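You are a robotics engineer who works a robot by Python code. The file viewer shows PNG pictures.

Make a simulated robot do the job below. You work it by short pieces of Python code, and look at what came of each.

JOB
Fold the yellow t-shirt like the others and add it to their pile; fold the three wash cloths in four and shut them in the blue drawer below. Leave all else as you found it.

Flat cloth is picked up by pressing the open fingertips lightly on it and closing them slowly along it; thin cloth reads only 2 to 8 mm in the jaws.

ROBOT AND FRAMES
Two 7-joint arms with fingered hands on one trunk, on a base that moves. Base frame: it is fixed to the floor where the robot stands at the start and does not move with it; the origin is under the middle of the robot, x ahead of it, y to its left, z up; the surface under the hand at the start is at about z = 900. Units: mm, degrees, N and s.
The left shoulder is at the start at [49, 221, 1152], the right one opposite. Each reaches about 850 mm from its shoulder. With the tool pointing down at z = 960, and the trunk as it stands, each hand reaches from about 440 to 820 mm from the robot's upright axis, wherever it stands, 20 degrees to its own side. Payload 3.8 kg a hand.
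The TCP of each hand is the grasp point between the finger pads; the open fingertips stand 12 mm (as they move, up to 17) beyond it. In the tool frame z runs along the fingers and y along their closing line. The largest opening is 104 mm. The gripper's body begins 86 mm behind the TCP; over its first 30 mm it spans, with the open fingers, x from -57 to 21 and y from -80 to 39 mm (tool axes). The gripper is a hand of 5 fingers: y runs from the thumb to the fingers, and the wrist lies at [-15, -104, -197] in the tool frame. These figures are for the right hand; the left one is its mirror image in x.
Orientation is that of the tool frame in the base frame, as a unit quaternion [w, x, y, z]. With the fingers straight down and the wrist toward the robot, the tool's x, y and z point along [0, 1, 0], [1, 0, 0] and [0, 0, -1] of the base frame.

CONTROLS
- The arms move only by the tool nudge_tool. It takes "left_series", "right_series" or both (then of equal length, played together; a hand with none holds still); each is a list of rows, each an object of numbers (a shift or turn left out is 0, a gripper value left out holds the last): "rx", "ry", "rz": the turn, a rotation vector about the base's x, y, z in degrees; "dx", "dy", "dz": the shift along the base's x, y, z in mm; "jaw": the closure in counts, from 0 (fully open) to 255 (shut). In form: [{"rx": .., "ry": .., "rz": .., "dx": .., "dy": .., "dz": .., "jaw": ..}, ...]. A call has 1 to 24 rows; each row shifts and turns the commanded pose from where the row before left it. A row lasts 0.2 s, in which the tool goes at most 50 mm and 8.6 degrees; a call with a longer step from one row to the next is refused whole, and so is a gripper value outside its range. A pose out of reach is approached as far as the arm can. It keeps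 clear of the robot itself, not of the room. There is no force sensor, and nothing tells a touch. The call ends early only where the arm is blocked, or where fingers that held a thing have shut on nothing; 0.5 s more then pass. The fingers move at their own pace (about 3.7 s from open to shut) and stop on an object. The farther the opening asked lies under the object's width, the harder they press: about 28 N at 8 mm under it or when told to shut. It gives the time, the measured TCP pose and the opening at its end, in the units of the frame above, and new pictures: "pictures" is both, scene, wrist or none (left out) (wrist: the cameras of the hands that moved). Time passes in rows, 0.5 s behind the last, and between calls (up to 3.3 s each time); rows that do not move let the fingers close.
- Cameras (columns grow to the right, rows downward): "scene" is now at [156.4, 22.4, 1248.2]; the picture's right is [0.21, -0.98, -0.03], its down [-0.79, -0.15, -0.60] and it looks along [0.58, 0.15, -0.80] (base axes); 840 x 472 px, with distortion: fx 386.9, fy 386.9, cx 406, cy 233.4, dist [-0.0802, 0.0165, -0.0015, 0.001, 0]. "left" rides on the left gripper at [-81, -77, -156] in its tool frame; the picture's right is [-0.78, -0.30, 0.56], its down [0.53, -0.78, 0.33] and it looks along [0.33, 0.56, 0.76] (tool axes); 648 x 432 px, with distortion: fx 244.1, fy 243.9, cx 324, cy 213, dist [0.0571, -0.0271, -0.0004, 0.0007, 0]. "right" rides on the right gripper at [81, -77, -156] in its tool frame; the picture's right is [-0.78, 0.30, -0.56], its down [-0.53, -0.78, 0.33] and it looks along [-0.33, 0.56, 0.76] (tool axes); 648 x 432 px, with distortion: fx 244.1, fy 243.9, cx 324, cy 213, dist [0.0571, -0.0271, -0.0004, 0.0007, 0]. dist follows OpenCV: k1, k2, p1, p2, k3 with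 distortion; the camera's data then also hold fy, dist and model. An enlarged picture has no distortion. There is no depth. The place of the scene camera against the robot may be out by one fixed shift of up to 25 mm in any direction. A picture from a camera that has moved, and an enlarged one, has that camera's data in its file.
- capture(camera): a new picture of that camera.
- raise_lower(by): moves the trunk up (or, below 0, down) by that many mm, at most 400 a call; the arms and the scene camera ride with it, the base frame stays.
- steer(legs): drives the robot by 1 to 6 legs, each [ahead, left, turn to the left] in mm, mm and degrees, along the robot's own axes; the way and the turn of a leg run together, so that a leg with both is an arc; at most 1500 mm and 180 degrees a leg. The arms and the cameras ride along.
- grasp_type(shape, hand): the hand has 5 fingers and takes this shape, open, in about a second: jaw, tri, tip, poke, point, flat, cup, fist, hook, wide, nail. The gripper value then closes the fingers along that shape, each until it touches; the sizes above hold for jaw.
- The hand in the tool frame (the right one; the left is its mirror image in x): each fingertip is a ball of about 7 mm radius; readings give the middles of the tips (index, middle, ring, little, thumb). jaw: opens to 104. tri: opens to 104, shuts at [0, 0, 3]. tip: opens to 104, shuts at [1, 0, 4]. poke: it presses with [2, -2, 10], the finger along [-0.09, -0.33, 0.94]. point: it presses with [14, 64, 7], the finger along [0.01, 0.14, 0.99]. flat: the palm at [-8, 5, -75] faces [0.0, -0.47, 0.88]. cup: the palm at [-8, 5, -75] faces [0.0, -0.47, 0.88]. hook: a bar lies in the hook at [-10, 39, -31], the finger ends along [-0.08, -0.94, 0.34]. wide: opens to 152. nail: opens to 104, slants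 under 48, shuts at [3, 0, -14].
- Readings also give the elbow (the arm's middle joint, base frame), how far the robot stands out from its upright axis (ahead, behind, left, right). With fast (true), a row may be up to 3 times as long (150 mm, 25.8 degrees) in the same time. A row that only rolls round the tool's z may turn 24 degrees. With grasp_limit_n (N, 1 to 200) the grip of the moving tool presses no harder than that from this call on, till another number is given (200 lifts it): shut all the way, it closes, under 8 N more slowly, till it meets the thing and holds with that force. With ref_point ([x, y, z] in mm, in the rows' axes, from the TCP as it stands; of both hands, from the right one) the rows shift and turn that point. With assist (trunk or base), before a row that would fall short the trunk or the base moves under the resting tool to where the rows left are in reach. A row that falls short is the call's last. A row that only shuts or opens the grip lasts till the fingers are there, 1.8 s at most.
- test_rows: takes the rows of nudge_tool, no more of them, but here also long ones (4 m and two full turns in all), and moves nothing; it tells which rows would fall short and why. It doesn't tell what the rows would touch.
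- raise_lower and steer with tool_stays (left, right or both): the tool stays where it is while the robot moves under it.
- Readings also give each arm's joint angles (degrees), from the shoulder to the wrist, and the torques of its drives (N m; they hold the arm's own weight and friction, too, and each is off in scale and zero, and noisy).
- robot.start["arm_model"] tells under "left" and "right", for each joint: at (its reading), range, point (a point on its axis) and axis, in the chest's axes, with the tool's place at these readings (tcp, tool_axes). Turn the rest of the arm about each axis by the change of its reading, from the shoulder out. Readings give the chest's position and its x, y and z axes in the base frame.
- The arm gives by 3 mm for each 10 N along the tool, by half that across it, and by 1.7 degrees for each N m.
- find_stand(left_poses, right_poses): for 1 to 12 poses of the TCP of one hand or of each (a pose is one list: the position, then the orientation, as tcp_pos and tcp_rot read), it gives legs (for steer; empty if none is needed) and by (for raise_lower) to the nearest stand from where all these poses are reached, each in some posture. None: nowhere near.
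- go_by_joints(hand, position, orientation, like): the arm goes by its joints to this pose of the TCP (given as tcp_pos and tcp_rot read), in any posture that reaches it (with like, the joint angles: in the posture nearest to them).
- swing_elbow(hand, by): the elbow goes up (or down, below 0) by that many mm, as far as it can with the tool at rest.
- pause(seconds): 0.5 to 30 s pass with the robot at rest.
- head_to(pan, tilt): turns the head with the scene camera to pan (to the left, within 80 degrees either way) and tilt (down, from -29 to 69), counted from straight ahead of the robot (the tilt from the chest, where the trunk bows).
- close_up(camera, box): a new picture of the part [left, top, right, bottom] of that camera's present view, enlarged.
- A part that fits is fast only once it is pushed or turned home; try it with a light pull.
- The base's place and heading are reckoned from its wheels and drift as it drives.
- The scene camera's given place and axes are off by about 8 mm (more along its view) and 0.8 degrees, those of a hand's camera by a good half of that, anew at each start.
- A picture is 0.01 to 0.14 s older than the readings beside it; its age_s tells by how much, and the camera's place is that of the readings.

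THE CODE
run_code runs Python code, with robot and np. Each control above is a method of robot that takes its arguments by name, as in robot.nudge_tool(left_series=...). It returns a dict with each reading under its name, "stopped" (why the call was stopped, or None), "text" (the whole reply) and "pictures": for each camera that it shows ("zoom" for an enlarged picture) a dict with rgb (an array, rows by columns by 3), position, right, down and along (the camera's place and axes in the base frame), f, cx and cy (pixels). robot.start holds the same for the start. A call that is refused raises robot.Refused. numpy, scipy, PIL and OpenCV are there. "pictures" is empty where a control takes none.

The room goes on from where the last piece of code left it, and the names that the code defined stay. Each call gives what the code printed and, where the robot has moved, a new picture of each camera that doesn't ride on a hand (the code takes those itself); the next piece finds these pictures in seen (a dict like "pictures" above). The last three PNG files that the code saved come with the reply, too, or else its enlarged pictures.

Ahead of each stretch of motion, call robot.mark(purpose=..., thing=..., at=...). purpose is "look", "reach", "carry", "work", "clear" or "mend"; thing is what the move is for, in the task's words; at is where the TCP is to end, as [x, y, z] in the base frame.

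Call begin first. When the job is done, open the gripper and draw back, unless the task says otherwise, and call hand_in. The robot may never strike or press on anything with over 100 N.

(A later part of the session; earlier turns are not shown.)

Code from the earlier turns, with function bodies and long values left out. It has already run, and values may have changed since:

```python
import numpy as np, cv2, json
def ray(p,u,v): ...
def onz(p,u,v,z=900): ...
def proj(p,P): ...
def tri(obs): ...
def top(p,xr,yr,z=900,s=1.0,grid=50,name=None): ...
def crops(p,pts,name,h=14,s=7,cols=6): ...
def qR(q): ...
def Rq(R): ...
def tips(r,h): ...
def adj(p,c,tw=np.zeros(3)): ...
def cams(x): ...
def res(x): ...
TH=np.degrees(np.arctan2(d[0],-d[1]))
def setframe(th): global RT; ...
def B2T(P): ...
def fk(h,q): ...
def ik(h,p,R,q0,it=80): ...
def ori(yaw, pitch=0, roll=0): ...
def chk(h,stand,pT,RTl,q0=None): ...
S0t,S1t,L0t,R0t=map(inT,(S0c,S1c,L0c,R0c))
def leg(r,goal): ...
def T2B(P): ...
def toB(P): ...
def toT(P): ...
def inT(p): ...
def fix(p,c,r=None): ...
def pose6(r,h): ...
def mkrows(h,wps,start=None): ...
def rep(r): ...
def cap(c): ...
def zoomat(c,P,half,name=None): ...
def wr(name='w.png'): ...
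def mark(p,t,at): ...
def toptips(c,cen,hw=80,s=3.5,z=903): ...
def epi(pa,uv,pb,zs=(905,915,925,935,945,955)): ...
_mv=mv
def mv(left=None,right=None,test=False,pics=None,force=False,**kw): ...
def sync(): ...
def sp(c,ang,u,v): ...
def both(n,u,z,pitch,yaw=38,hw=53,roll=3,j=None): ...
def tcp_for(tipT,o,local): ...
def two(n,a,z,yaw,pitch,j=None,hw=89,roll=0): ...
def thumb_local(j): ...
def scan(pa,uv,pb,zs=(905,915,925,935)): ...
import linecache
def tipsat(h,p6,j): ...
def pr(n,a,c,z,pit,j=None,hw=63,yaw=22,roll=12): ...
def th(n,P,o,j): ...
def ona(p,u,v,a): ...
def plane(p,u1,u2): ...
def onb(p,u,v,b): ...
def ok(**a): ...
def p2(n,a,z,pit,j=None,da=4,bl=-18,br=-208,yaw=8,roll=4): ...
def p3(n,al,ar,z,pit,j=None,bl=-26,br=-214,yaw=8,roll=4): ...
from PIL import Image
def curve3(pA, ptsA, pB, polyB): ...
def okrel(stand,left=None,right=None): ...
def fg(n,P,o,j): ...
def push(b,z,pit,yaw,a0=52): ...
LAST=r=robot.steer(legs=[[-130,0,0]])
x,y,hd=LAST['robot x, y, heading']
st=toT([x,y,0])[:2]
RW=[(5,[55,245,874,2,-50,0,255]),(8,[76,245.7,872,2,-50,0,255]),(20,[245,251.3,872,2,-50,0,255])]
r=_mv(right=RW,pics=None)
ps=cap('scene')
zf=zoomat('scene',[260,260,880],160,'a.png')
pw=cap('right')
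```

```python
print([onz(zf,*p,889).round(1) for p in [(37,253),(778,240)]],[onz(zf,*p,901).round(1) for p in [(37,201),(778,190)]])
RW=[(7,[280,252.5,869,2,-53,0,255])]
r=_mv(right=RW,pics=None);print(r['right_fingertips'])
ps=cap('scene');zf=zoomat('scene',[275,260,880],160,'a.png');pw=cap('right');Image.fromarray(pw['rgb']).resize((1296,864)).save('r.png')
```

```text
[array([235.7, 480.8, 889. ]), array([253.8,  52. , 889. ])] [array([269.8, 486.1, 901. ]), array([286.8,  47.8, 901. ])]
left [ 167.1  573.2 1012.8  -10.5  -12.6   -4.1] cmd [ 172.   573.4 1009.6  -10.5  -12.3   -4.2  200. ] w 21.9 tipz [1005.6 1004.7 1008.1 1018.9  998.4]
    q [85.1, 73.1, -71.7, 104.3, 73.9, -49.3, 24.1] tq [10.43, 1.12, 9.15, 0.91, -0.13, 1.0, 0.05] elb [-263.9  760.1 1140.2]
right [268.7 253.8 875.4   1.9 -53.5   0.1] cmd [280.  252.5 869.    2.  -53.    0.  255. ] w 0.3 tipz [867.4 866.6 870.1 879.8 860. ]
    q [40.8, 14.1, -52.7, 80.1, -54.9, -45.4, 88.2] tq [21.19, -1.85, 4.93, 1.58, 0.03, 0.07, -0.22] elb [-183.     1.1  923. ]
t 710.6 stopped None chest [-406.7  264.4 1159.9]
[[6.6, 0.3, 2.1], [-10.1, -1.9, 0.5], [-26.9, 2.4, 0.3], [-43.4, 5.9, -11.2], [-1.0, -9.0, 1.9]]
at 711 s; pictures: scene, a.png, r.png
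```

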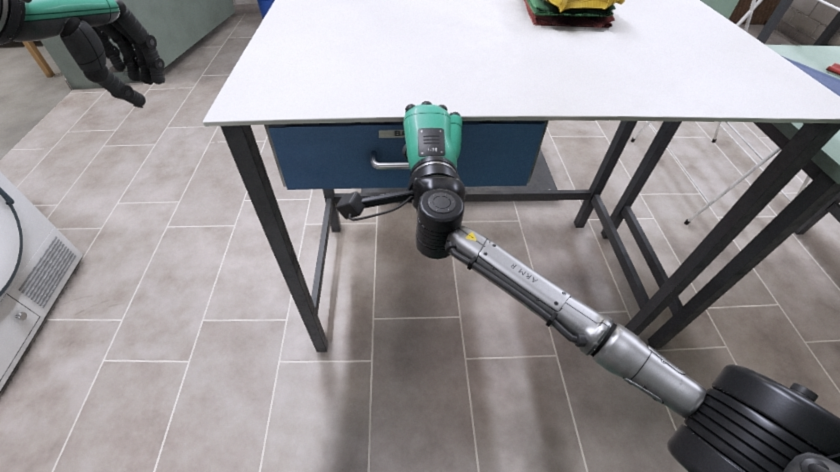

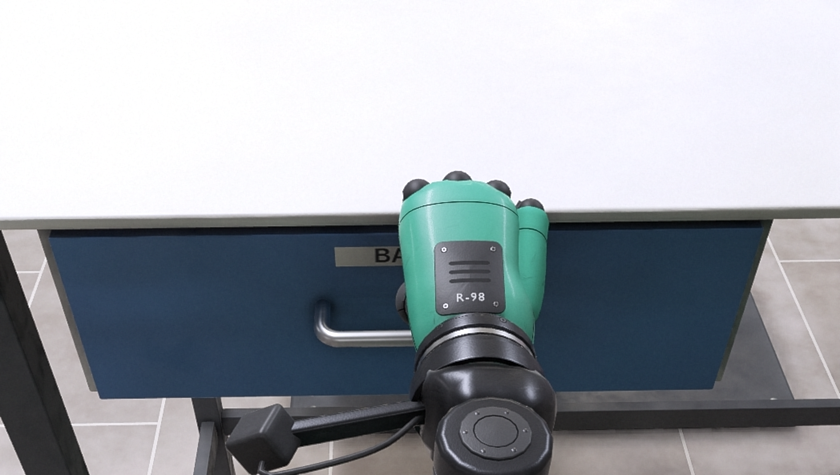

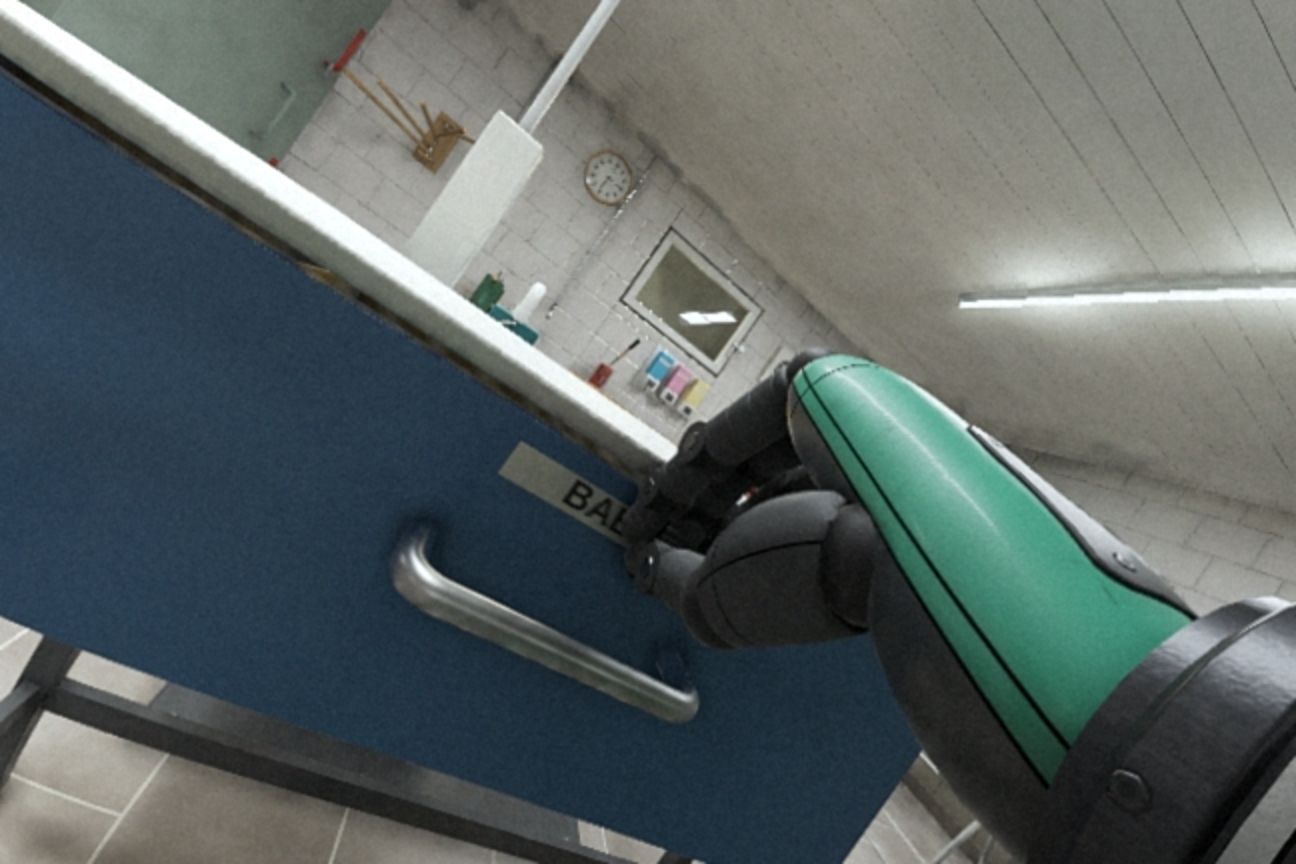

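```python
mark('clear','blue drawer',[150,200,930])
RW=[(3,[245,252,873,2,-52,0,255]),(10,[150,200,925,8,-42,0,150])]
r=_mv(right=RW,pics=None,quiet=True);sync();print(pose6(r,'right').round(1))
ps=cap('scene');zf=zoomat('scene',[275,260,850],160,'a.png');pw=cap('right');zr=zoomat('right',[270,330,840],200,'b.png')
for nm in ['S0t','S1t','S2t','L0t','R0t']:
    p=globals()[nm];print(nm,np.round(p['position']),np.round(proj(p,np.array([260,255,833.]))),p['rgb'].shape)
```

```text
[148.7 199.6 925.5   8.2 -42.2  -0.2]
S0t [ 153.   80. 1220.] [337. 308.] (472, 840, 3)
S1t [ 167.  -29. 1231.] [-27. 568.] (472, 840, 3)
S2t [ 232.  280. 1227.] [436. 503.] (472, 840, 3)
L0t [ 337.  355. 1181.] [661. 418.] (432, 648, 3)
R0t [ 372.   76. 1190.] [-23842.    248.] (432, 648, 3)
at 713 s; pictures: scene, a.png, b.png
```

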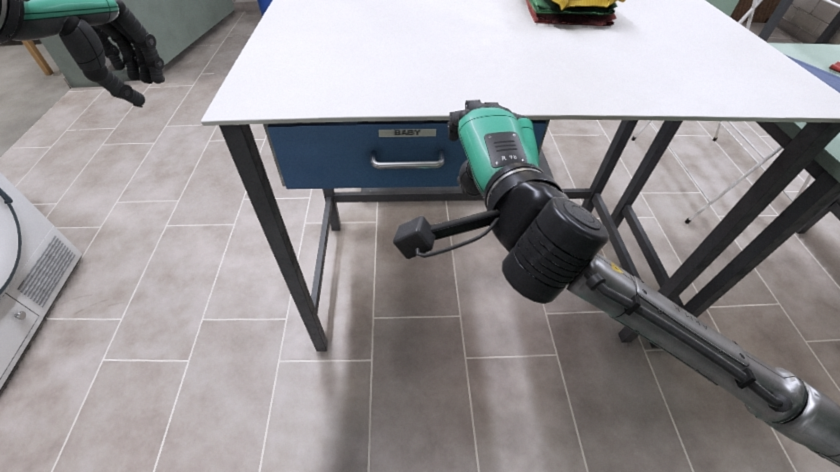

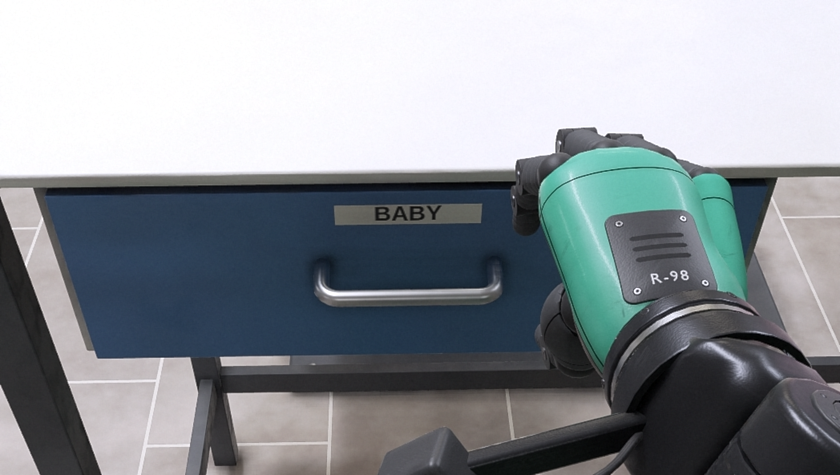

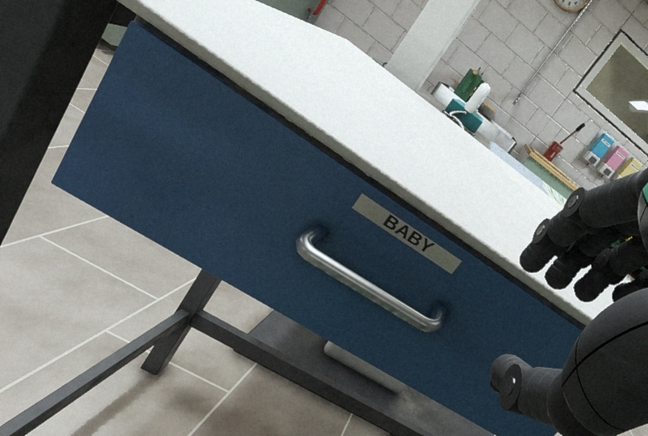

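```python
print('label',tri([(zf,334,206),(zr,361,194)]),tri([(zf,482,204),(zr,461,260)]),'panel BL',tri([(zf,97,358),(zr,52,183)]),'panel TL',tri([(zf,47,194),(zr,137,18)]))
print('bar',tri([(zf,328,295),(zr,304,247)]),tri([(zf,490,294),(zr,430,324)]))
print('table edge',curve3(zf,[(100,177),(300,174),(450,172)],zr,[(135,-3),(250,78),(400,178),(570,298)]))
im=Image.fromarray(S0t['rgb']).crop((237,228,437,388)).resize((1000,800),Image.LANCZOS);im.save('c.png')
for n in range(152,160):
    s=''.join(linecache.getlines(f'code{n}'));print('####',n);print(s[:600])
```

```text
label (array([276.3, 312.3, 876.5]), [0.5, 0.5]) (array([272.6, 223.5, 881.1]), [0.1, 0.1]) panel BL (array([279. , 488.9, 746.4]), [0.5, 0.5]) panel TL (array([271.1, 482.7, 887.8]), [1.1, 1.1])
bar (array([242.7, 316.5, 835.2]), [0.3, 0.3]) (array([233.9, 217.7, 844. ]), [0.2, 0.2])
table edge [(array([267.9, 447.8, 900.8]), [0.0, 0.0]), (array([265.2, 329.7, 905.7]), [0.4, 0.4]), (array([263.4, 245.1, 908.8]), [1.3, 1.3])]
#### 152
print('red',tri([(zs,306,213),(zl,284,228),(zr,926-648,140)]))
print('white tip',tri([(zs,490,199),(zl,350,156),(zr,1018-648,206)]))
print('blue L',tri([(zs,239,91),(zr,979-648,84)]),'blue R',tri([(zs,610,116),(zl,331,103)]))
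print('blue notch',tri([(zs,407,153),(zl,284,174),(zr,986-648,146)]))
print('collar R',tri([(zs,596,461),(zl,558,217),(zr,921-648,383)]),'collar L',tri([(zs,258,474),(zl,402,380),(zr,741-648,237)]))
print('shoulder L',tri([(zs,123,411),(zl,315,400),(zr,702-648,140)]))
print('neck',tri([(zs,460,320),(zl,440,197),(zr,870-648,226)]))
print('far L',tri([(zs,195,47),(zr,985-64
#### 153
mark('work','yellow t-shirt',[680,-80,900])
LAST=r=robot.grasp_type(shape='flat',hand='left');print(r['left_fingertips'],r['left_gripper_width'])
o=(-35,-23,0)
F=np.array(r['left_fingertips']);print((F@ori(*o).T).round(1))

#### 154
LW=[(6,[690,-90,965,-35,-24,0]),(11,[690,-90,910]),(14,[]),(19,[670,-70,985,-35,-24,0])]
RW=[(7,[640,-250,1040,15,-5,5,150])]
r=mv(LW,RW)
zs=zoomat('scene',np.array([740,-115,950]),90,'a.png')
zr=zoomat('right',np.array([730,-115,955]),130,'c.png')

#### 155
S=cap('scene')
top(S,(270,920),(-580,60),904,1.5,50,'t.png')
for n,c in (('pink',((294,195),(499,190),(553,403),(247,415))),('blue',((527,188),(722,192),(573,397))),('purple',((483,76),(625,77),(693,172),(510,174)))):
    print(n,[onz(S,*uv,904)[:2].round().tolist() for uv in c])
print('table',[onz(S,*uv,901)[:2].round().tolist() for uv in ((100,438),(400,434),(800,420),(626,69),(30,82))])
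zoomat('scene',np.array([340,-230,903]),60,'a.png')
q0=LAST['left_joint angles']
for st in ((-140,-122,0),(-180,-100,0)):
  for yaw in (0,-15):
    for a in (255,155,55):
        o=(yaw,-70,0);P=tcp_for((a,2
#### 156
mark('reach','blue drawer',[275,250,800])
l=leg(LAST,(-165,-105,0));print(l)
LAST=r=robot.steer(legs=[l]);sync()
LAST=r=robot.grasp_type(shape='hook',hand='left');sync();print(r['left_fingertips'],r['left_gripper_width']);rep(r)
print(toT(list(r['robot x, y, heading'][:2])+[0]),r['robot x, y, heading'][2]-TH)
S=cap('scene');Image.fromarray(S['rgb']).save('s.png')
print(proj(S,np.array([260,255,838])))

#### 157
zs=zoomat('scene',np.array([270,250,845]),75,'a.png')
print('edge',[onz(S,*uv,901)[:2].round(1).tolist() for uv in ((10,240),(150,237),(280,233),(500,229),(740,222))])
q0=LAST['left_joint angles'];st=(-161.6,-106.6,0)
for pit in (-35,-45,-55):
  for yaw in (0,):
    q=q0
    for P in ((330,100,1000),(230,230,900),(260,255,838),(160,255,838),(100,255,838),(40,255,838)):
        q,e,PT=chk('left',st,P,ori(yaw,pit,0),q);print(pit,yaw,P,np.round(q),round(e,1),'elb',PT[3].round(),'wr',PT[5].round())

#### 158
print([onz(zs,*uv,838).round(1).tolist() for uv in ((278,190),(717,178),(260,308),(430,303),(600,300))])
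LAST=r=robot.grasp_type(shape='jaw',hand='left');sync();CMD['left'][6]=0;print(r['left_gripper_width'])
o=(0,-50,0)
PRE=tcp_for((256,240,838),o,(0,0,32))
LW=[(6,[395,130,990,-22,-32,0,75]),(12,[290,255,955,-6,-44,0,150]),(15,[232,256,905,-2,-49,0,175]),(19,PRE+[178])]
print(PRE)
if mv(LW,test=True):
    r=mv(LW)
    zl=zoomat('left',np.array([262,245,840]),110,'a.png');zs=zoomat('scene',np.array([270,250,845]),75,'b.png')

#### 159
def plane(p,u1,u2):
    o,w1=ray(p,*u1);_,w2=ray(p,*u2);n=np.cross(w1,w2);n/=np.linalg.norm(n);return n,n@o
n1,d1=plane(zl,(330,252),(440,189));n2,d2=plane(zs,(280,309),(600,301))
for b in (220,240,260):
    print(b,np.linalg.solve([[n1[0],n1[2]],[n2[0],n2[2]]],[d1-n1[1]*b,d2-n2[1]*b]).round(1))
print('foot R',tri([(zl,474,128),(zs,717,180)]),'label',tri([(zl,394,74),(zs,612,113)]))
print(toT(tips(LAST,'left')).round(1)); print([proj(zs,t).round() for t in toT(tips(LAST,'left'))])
at 713 s; pictures: c.png
```

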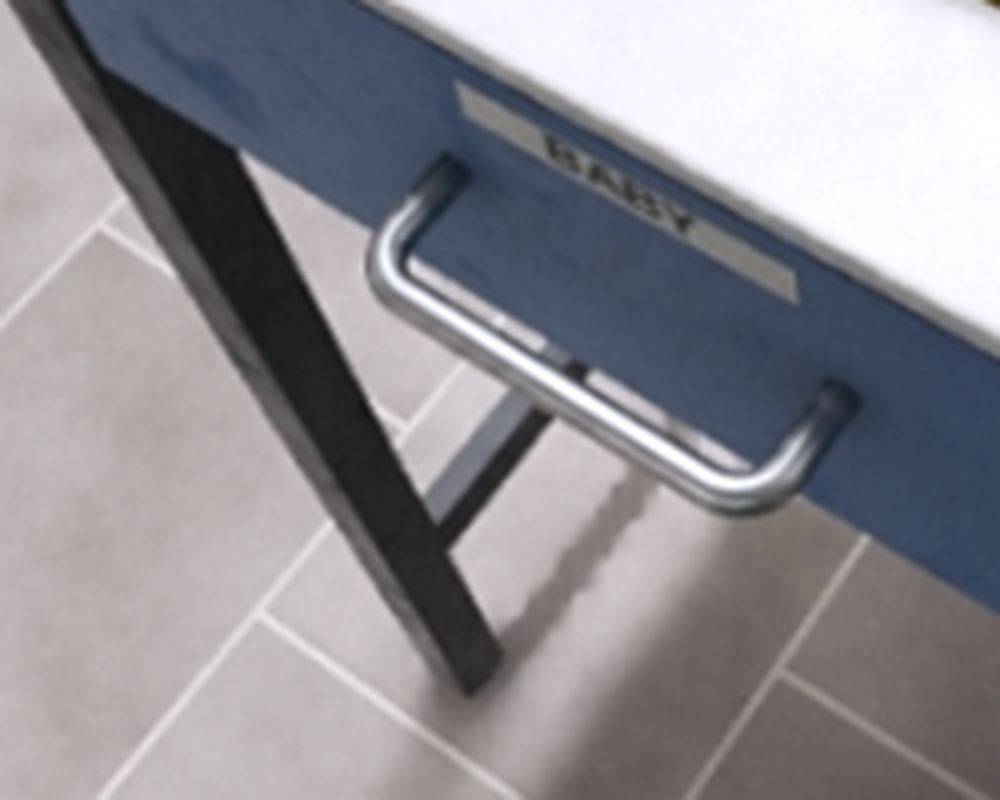

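```python
c=lambda x,y:(237+x/5-0.4,228+y/5-0.4)
def setback(p,lab,edge,zl):
    E=np.array([onz(p,*e,901)[:2] for e in edge]);k=np.polyfit(E[:,1],E[:,0],1)
    return [round(float(P[0]-np.polyval(k,P[1])),1) for P in (onz(p,*l,zl) for l in lab)]
for zl_ in (868,871,874,877):
    print(zl_,'first',setback(S0t,[c(456,80),c(795,270)],[c(400,8),c(700,175),c(995,332)],zl_),'now scene',setback(zf,[(334,206),(482,204)],[(100,177),(300,174),(450,172)],zl_),'now wrist',setback(zr,[(361,194),(461,260)],[(250,78),(400,178),(570,298)],zl_))
zp=zoomat('scene',[740,-115,950],70,'a.png')
Image.fromarray(cap('left')['rgb']).save('b.png')
```

```text
868 first [6.7, 6.3] now scene [15.5, 15.3] now wrist [17.5, 16.7]
871 first [5.3, 5.0] now scene [11.2, 11.0] now wrist [9.7, 8.9]
874 first [4.0, 3.7] now scene [6.8, 6.6] now wrist [1.9, 1.1]
877 first [2.7, 2.4] now scene [2.5, 2.3] now wrist [-5.9, -6.7]
at 713 s; pictures: a.png, b.png
```

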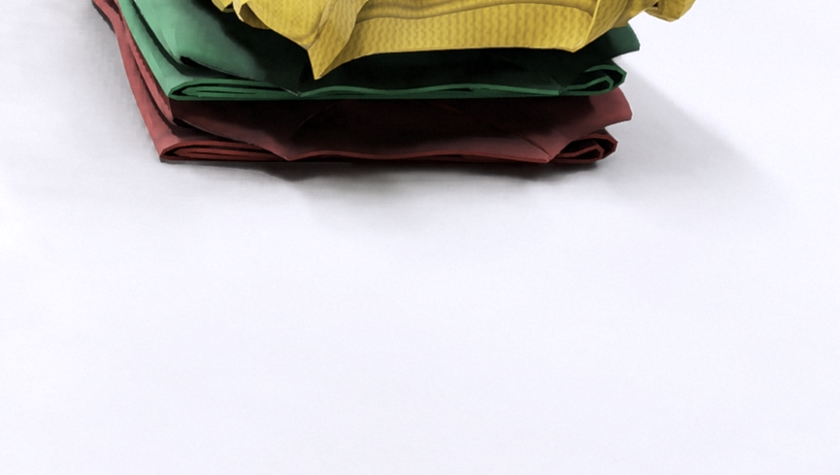

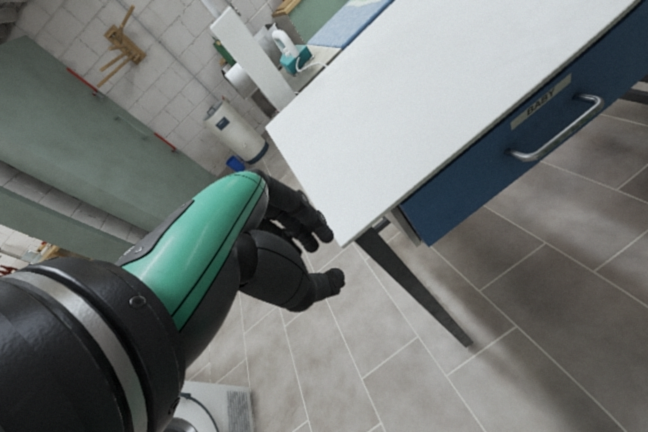

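```python
mark('clear','blue drawer',[110,90,985])
RW=[(10,[110,90,985,12,-25,0,0])]
LW=[(10,[130,560,1010,-10.5,-12.3,-4.2,0])]
r=mv(LW,RW,quiet=True)
LAST=r=robot.head_to(pan=-10,tilt=32)
print(r['left_gripper_width'],r['right_gripper_width'])
zoomat('left',[280,485,820],60,'b.png');zoomat('scene',[740,-115,950],70,'a.png');
```

```text
103.7 100.2
at 717 s; pictures: scene, b.png, a.png
```

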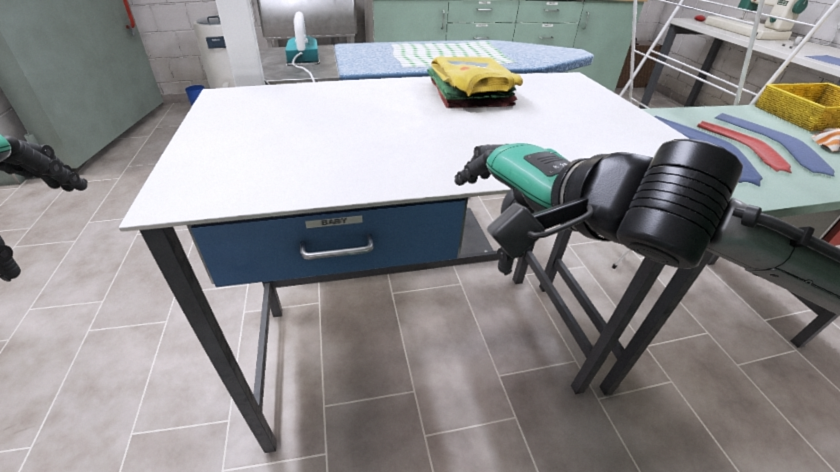

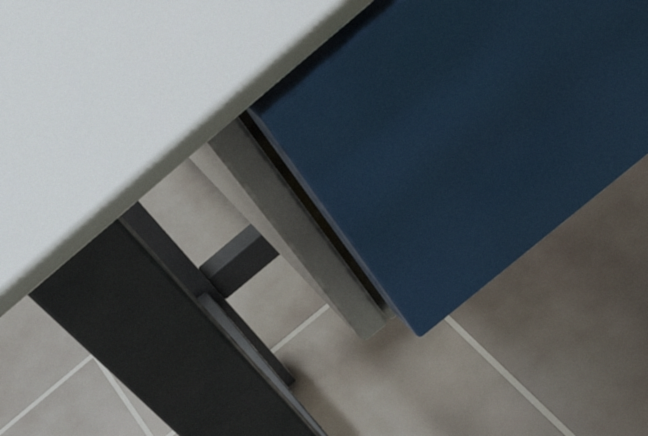

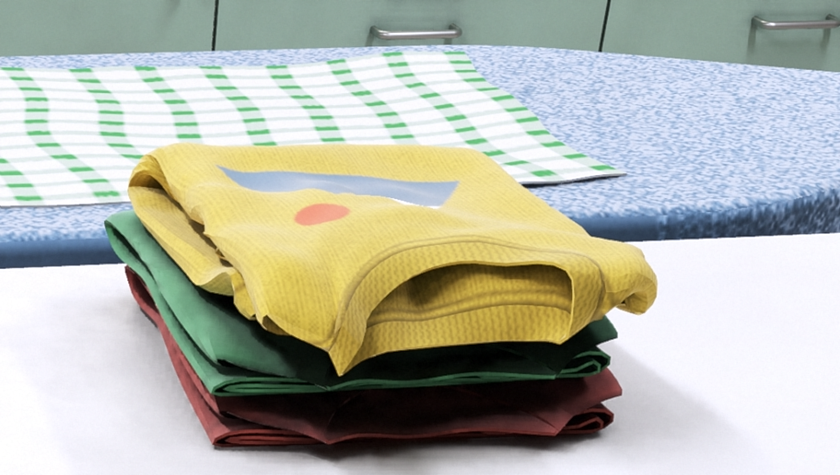

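Request:
hand_in()

```text
Handed in.
```

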